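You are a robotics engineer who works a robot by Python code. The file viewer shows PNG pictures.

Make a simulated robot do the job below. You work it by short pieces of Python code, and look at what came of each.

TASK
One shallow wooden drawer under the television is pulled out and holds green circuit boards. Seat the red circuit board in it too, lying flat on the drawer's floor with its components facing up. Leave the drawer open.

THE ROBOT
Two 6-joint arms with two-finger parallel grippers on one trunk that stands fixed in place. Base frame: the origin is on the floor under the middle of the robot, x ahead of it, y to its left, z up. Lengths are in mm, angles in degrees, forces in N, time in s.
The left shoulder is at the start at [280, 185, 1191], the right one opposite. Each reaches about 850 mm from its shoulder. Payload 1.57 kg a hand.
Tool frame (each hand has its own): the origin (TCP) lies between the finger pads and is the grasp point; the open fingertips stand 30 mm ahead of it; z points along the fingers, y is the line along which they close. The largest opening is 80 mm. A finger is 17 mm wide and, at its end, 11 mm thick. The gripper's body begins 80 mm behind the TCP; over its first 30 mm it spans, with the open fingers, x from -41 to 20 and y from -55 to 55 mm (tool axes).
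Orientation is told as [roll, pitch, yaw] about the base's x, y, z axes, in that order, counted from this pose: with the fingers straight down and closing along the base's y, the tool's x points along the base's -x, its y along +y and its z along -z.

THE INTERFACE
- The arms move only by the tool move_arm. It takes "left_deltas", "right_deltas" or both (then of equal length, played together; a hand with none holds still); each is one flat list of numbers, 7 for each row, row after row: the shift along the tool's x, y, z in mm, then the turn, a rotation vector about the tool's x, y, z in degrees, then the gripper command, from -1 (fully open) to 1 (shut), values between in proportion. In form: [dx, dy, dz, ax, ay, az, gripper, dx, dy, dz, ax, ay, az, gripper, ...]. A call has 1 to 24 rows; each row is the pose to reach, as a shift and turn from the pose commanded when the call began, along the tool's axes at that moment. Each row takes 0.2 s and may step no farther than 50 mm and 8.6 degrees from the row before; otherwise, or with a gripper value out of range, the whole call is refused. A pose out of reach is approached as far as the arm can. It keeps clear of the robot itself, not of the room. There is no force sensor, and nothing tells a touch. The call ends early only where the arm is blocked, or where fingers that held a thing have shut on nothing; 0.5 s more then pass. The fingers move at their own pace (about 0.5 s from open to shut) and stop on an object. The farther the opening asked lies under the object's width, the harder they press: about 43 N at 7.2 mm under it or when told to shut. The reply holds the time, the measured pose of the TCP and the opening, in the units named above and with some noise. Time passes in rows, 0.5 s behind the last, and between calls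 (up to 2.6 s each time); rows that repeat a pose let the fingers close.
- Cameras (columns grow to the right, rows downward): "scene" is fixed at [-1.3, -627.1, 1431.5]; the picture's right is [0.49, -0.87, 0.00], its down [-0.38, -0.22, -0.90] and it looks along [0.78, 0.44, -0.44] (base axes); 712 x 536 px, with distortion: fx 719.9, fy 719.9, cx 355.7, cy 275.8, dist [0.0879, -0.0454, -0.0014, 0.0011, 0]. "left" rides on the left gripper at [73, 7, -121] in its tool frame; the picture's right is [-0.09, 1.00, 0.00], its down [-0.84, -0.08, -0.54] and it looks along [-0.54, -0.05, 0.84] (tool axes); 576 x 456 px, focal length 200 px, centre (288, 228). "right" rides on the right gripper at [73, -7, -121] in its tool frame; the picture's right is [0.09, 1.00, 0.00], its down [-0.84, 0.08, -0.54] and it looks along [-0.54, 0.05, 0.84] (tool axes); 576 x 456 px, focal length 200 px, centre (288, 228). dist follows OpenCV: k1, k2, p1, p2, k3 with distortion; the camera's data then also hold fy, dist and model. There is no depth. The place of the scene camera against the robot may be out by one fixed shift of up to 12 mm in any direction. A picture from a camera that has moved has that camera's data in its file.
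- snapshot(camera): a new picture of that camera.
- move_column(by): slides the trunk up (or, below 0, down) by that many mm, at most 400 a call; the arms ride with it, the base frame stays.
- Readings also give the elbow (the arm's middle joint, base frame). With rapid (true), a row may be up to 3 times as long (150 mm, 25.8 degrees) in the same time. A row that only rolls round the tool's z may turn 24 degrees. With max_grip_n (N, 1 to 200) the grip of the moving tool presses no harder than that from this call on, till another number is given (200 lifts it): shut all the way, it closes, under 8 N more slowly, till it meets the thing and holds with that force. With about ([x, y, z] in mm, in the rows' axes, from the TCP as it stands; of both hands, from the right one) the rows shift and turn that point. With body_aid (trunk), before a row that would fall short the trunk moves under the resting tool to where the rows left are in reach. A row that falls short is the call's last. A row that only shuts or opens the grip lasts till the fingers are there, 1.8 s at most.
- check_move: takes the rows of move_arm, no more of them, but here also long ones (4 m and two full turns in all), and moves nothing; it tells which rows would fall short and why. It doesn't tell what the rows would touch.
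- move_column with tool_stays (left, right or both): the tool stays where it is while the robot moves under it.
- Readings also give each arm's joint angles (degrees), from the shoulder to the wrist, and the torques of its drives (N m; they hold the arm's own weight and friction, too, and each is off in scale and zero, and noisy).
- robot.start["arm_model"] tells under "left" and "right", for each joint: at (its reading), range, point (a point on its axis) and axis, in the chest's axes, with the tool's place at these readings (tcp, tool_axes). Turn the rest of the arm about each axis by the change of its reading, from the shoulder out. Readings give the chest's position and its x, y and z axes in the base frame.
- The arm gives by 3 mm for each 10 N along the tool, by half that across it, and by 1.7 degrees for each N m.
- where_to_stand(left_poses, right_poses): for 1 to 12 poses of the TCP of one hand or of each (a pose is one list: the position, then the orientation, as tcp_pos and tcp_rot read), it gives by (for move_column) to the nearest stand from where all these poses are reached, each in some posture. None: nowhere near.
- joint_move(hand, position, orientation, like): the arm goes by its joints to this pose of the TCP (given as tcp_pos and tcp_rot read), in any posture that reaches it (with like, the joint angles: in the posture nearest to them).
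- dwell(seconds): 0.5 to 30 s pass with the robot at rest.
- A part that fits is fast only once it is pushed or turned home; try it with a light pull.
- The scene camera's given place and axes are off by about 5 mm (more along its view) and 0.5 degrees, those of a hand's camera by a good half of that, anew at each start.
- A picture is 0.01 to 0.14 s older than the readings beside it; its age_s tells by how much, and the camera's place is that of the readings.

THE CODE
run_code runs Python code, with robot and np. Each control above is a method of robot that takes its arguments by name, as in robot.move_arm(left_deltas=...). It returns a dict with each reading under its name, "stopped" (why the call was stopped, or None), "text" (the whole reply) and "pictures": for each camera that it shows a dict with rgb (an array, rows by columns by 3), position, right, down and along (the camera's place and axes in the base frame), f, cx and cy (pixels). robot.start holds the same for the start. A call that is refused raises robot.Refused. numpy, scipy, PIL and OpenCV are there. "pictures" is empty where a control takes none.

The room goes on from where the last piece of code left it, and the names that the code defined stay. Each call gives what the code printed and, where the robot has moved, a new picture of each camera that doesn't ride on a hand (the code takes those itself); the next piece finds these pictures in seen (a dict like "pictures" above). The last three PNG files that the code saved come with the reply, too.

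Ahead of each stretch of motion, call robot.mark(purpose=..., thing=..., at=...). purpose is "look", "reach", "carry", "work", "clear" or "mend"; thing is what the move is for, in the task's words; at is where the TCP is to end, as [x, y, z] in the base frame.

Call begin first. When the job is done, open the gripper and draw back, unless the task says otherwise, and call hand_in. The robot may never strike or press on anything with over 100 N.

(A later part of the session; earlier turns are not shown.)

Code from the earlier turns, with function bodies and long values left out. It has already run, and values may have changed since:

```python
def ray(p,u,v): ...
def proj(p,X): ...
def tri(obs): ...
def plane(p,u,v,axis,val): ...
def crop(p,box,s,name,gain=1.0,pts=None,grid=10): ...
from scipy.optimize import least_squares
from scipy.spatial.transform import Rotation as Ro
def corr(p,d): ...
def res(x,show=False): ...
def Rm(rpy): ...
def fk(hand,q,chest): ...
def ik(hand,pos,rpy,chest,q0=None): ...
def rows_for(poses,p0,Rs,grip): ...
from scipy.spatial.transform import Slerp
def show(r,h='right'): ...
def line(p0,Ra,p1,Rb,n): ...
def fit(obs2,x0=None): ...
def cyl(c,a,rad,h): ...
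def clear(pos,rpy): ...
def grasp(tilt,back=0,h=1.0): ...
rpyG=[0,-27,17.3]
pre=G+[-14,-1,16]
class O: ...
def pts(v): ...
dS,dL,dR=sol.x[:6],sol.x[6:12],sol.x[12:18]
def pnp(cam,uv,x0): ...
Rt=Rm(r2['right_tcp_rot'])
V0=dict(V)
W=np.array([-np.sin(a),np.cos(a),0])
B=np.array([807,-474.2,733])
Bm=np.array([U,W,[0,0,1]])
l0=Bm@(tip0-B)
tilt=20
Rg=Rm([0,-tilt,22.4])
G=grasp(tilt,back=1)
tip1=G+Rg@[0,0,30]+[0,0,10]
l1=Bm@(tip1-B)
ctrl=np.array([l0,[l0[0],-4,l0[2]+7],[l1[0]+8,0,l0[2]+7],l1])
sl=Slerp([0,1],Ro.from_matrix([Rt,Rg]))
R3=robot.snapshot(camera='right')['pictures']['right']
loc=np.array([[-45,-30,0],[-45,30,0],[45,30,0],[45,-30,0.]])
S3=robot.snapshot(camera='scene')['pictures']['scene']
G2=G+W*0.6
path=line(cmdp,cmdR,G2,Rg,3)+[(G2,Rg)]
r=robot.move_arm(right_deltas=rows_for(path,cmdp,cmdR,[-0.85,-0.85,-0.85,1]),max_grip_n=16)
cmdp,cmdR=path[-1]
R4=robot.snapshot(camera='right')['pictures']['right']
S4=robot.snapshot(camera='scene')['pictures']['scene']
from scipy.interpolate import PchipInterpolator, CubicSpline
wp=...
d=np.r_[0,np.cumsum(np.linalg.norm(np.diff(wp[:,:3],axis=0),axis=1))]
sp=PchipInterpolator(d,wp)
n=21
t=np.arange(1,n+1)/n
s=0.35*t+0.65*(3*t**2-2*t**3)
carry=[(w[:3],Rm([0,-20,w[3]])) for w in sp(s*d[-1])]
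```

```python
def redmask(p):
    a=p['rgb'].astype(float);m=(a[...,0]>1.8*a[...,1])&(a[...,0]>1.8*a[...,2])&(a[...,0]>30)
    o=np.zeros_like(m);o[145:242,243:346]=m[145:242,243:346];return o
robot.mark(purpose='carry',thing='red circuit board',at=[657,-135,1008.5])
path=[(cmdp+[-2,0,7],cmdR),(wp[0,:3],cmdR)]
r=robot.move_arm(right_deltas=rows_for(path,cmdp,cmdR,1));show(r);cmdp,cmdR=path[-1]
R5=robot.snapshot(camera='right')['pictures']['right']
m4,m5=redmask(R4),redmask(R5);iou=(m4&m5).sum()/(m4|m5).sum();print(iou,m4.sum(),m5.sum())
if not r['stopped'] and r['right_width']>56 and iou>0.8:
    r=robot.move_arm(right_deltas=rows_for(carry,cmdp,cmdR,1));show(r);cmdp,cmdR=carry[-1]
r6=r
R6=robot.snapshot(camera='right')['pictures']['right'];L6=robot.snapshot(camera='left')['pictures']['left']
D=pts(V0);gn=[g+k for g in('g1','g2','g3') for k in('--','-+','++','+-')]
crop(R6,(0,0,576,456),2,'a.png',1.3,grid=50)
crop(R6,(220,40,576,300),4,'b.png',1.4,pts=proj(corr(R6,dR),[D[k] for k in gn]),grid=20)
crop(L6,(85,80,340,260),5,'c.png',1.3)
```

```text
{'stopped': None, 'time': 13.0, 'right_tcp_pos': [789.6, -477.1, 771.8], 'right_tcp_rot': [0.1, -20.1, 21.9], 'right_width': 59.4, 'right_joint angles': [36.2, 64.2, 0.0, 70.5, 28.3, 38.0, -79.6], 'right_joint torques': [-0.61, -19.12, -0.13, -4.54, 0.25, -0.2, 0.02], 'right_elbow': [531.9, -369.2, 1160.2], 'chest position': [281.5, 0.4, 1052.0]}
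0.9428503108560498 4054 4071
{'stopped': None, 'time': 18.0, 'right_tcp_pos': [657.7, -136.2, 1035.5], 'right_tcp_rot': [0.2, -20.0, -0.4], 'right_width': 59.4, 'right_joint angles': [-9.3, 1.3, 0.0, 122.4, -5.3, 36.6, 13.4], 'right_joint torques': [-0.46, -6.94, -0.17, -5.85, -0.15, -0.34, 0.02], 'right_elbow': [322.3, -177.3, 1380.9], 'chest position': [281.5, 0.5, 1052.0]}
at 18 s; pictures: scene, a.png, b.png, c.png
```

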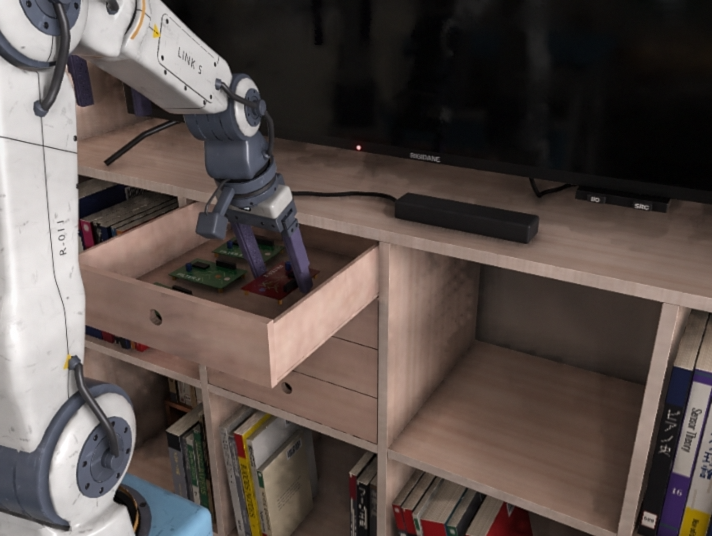

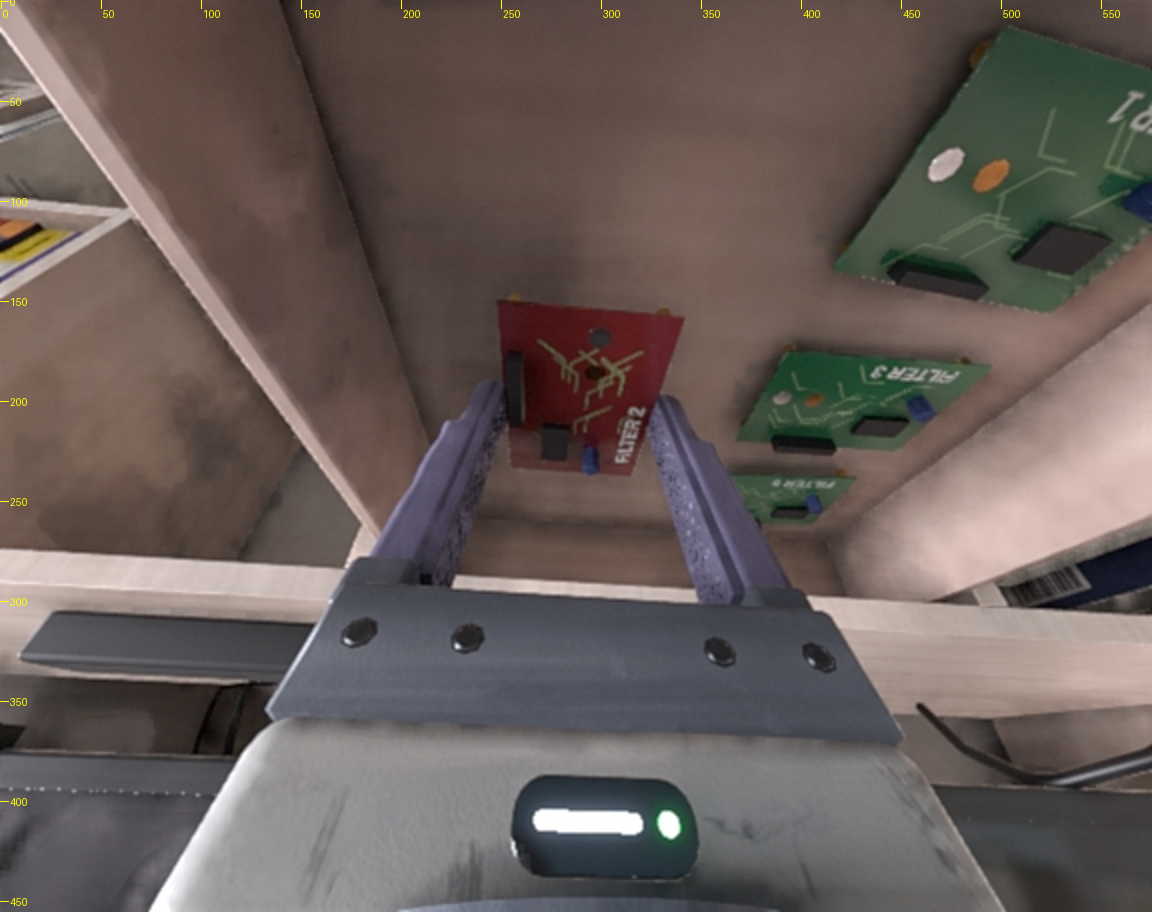

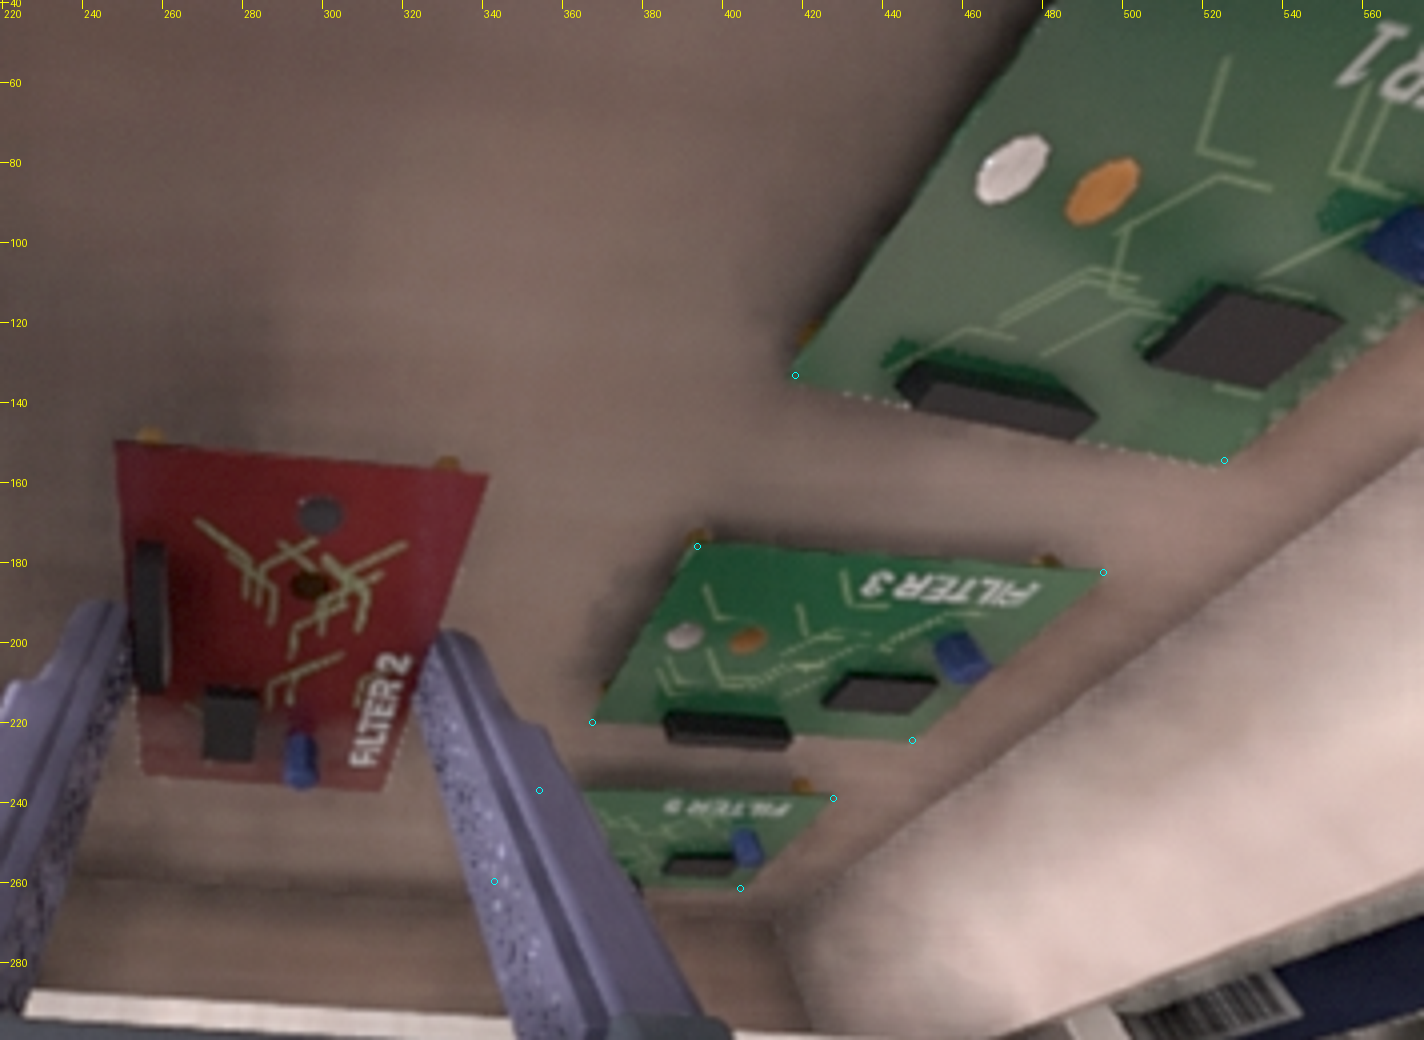

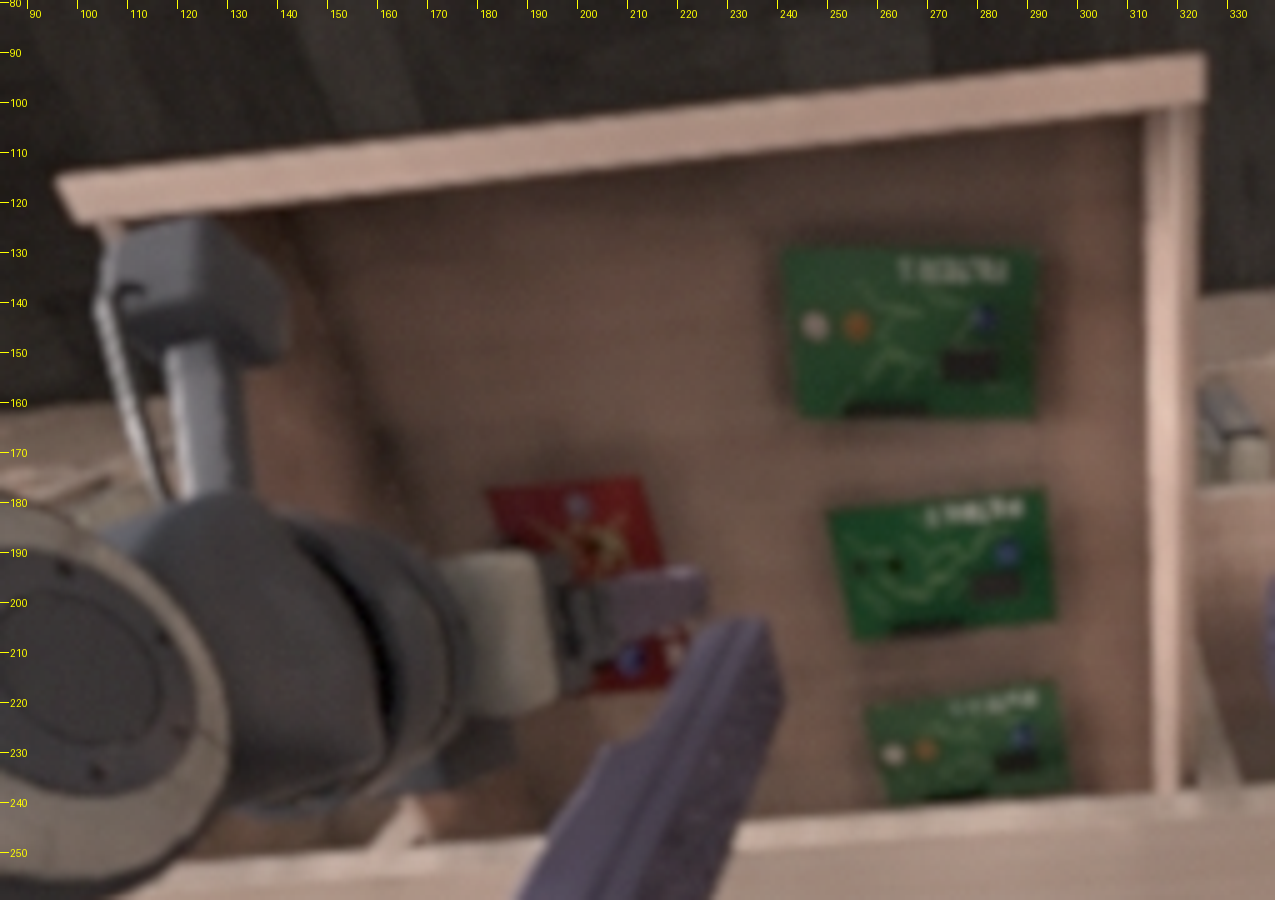

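```python
np.set_printoptions(suppress=True)
c6=corr(R6,dR)
def flat(cam,uv,idx,x0):
    f=lambda x:(proj(cam,x[:3]+Ro.from_euler('z',x[3],degrees=True).apply(loc[idx]))-np.array(uv)).ravel()
    s=least_squares(f,x0);return s.x.round(1),s.fun.round(1)
print(pnp(c6,[(248,150),(341.7,158.2),(315,237.2),(254.8,233)],[665,-135,1010,0,0,0]))
print(flat(c6,[(367.3,220),(393,175.5),(495,182),(448,225)],[0,1,2,3],[678,0,985,91]))
print(flat(c6,[(417,133.5),(503,13.5),(525,156)],[0,1,3],[587,0,985,85]))
m6=redmask(R6);print((m4&m6).sum()/(m4|m6).sum())
print(tri([(c6,248,150),(corr(L6,dL),181.3,177.3)]),tri([(c6,341.7,158.2),(corr(L6,dL),212.5,174.5)]),tri([(c6,393,175.5),(corr(L6,dL),250,181.5)]),tri([(c6,417,133.5),(corr(L6,dL),244.7,163)]))
```

```text
(array([ 666.7, -135.7, 1010.9,   -0.1,   -0.3,    0. ]), array([-0. , -0.1, -0. ,  0.1, -0. , -0.1,  0. ,  0.1]))
(array([679.3,  -2.6, 984.4,  91.8]), array([-0.1,  0.1,  0.1,  0.4,  0.3, -0. , -0.5, -0.6]))
(array([588.5,  -2.1, 984. ,  85.3]), array([ 0.3,  1.1,  0.2, -0.3, -0.6, -0.8]))
0.8544431946006749
(array([ 621.2, -165.5, 1011.6]), [0.0, 0.0]) (array([ 620.9, -106.2, 1012. ]), [0.2, 0.2]) (array([651. , -47.5, 982.6]), [0.6, 0.6]) (array([613.4, -50.1, 984.1]), [0.5, 0.5])
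at 18 s; pictures: none, as the robot has not moved
```

```python
tgt=cmdp+[0,0,-27.0]
robot.mark(purpose='carry',thing='red circuit board',at=[float(x) for x in tgt.round(1)])
path=[(cmdp+[0,0,-k],cmdR) for k in (9,19,25,27)]
r=robot.move_arm(right_deltas=rows_for(path,cmdp,cmdR,1));show(r);cmdp,cmdR=path[-1]
R7=robot.snapshot(camera='right')['pictures']['right'];c7=corr(R7,dR)
crop(R7,(220,120,576,300),4,'b.png',1.4,pts=proj(c7,[D[k] for k in gn]+list(np.array([666.7,-135.7,984.2])+loc)),grid=20)
```

```text
{'stopped': None, 'time': 19.3, 'right_tcp_pos': [658.1, -135.8, 1009.3], 'right_tcp_rot': [0.2, -20.0, -0.4], 'right_width': 59.4, 'right_joint angles': [-9.3, 3.9, 0.0, 125.4, -6.2, 31.0, 14.4], 'right_joint torques': [-0.1, -7.45, -0.13, -4.94, -0.13, -0.47, 0.02], 'right_elbow': [337.1, -177.4, 1375.9], 'chest position': [281.5, 0.5, 1052.0]}
at 19 s; pictures: scene, b.png
```

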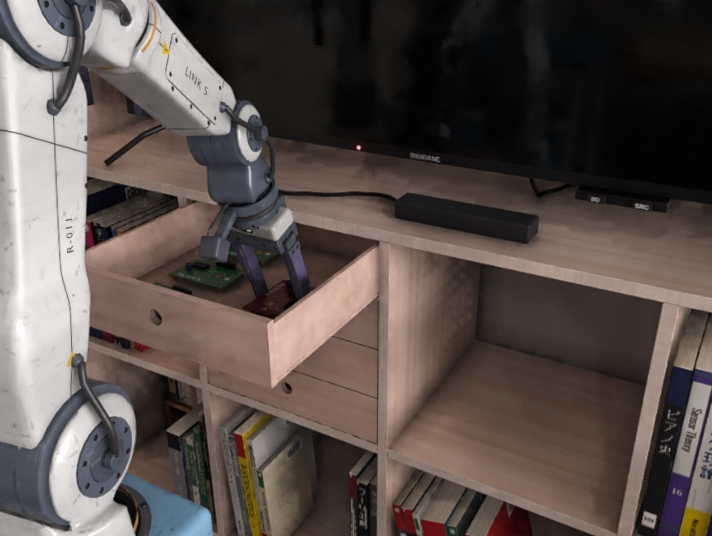

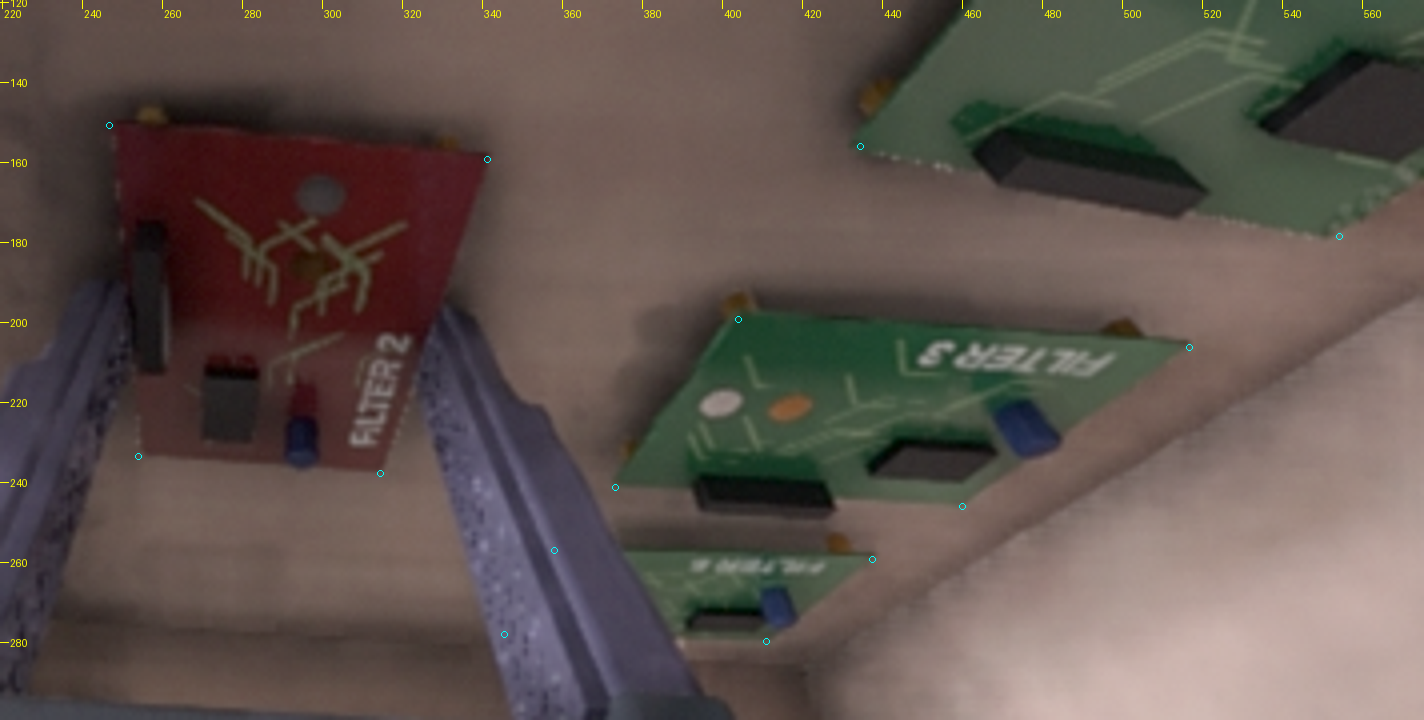

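```python
p1=cmdp+[0,0,-0.8];up=np.array([635,-140,1170.])
path=[(p1,cmdR),(p1,cmdR)]+line(p1,cmdR,up,cmdR,7)
rows=rows_for(path,cmdp,cmdR,[1]+[-1]*8)
c=robot.check_move(right_deltas=rows);print(c['text'])
if 'every row' in c['text']:
    robot.mark(purpose='clear',thing='red circuit board',at=[float(x) for x in up])
    r=robot.move_arm(right_deltas=rows);show(r);cmdp,cmdR=path[-1]
R8=robot.snapshot(camera='right')['pictures']['right'];c8=corr(R8,dR);L8=robot.snapshot(camera='left')['pictures']['left'];S8=robot.snapshot(camera='scene')['pictures']['scene']
X=[D[k] for k in gn+['DTR','DTL','DBR']]+list(np.array([667,-135.5,984.2])+loc)
crop(R8,(170,20,470,240),4,'a.png',1.4,pts=proj(c8,X),grid=20)
crop(L8,(85,80,340,260),5,'b.png',1.3,pts=proj(corr(L8,dL),X))
crop(S8,(140,200,400,400),5,'c.png',1.4,pts=proj(corr(S8,dS),X))
```

```text
every row is in reach
{'stopped': None, 'time': 21.8, 'right_tcp_pos': [636.7, -140.3, 1170.5], 'right_tcp_rot': [0.2, -20.0, -0.4], 'right_width': 79.8, 'right_joint angles': [-8.9, -8.1, 0.0, 105.1, -3.4, 63.3, 10.3], 'right_joint torques': [-0.04, -5.31, -0.06, -6.29, -0.07, -0.3, -0.02], 'right_elbow': [269.6, -186.7, 1382.4], 'chest position': [281.5, 0.5, 1052.0]}
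at 22 s; pictures: scene, a.png, b.png, c.png
```

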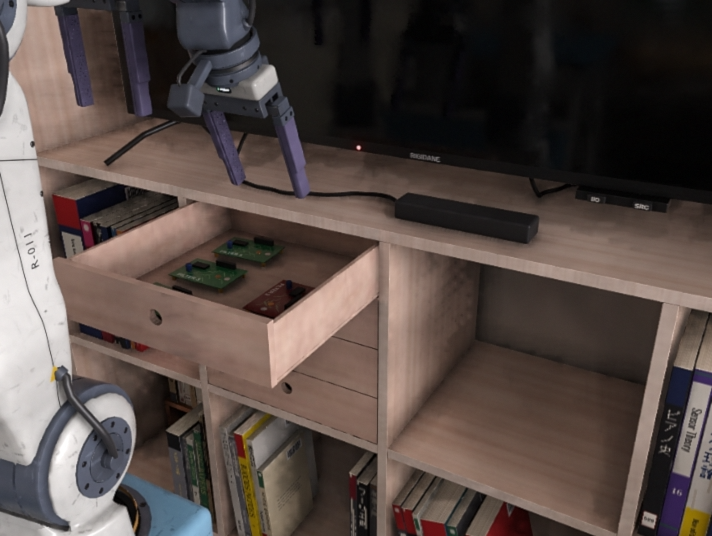

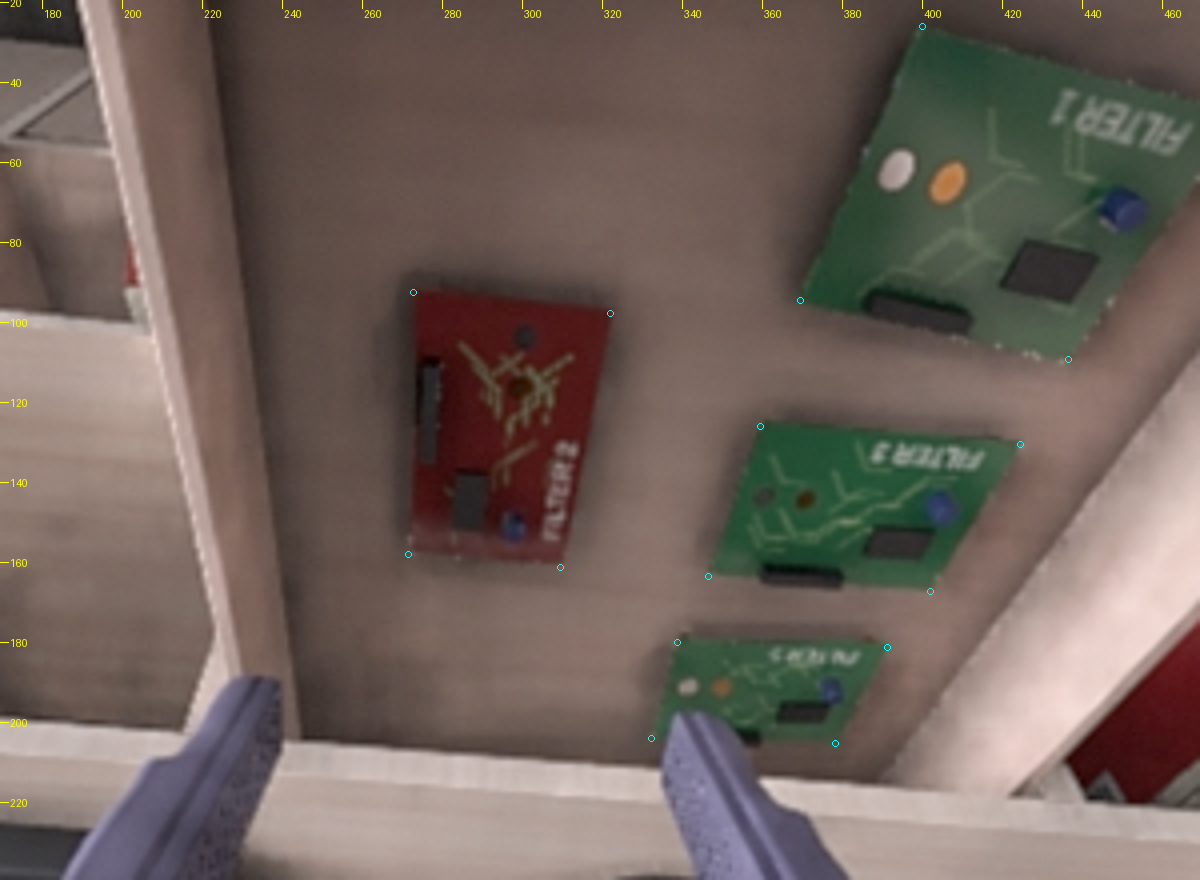

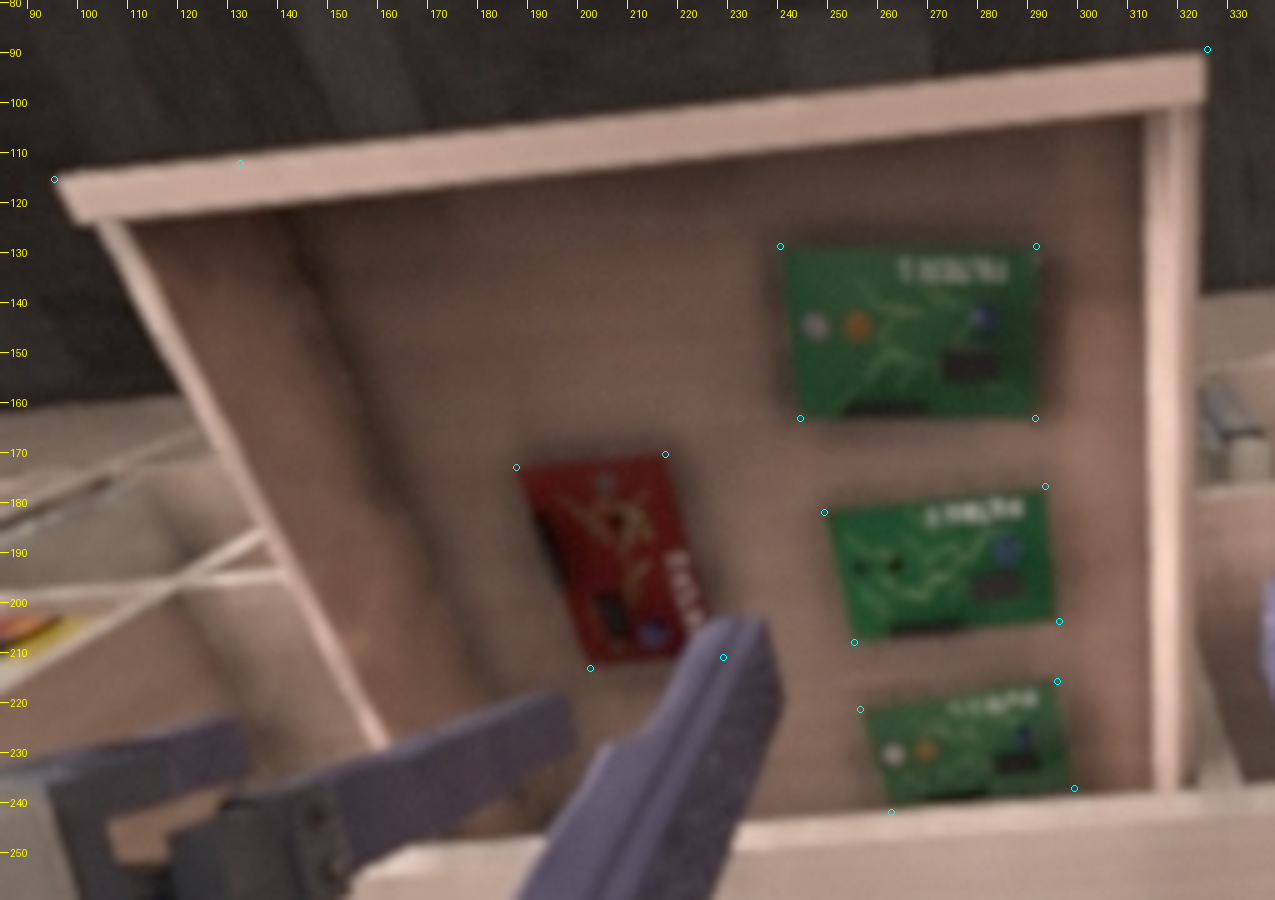

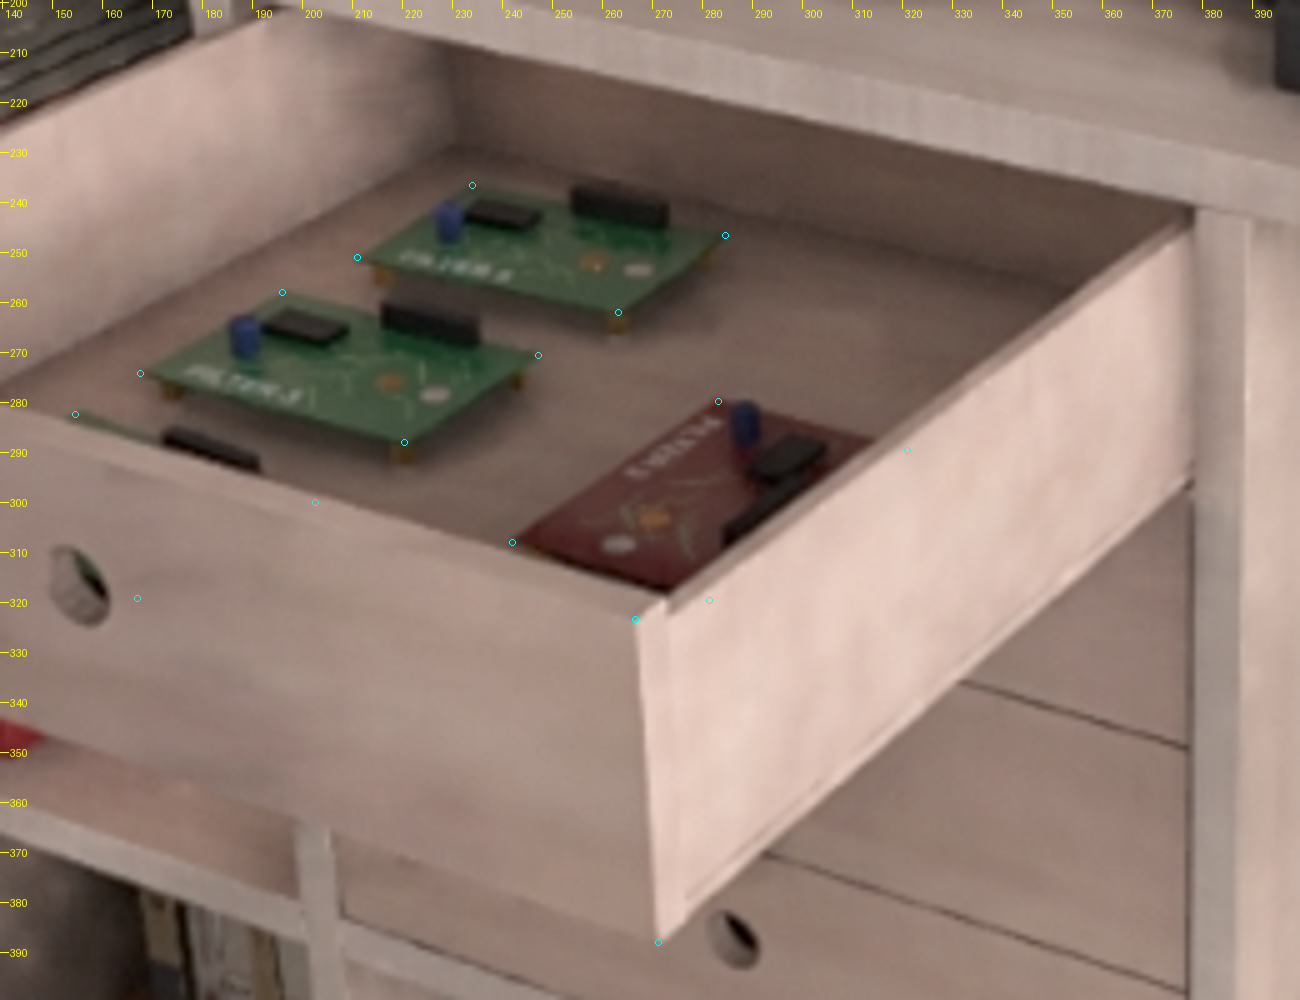

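Request:
hand_in()

```text
Handed in.
```

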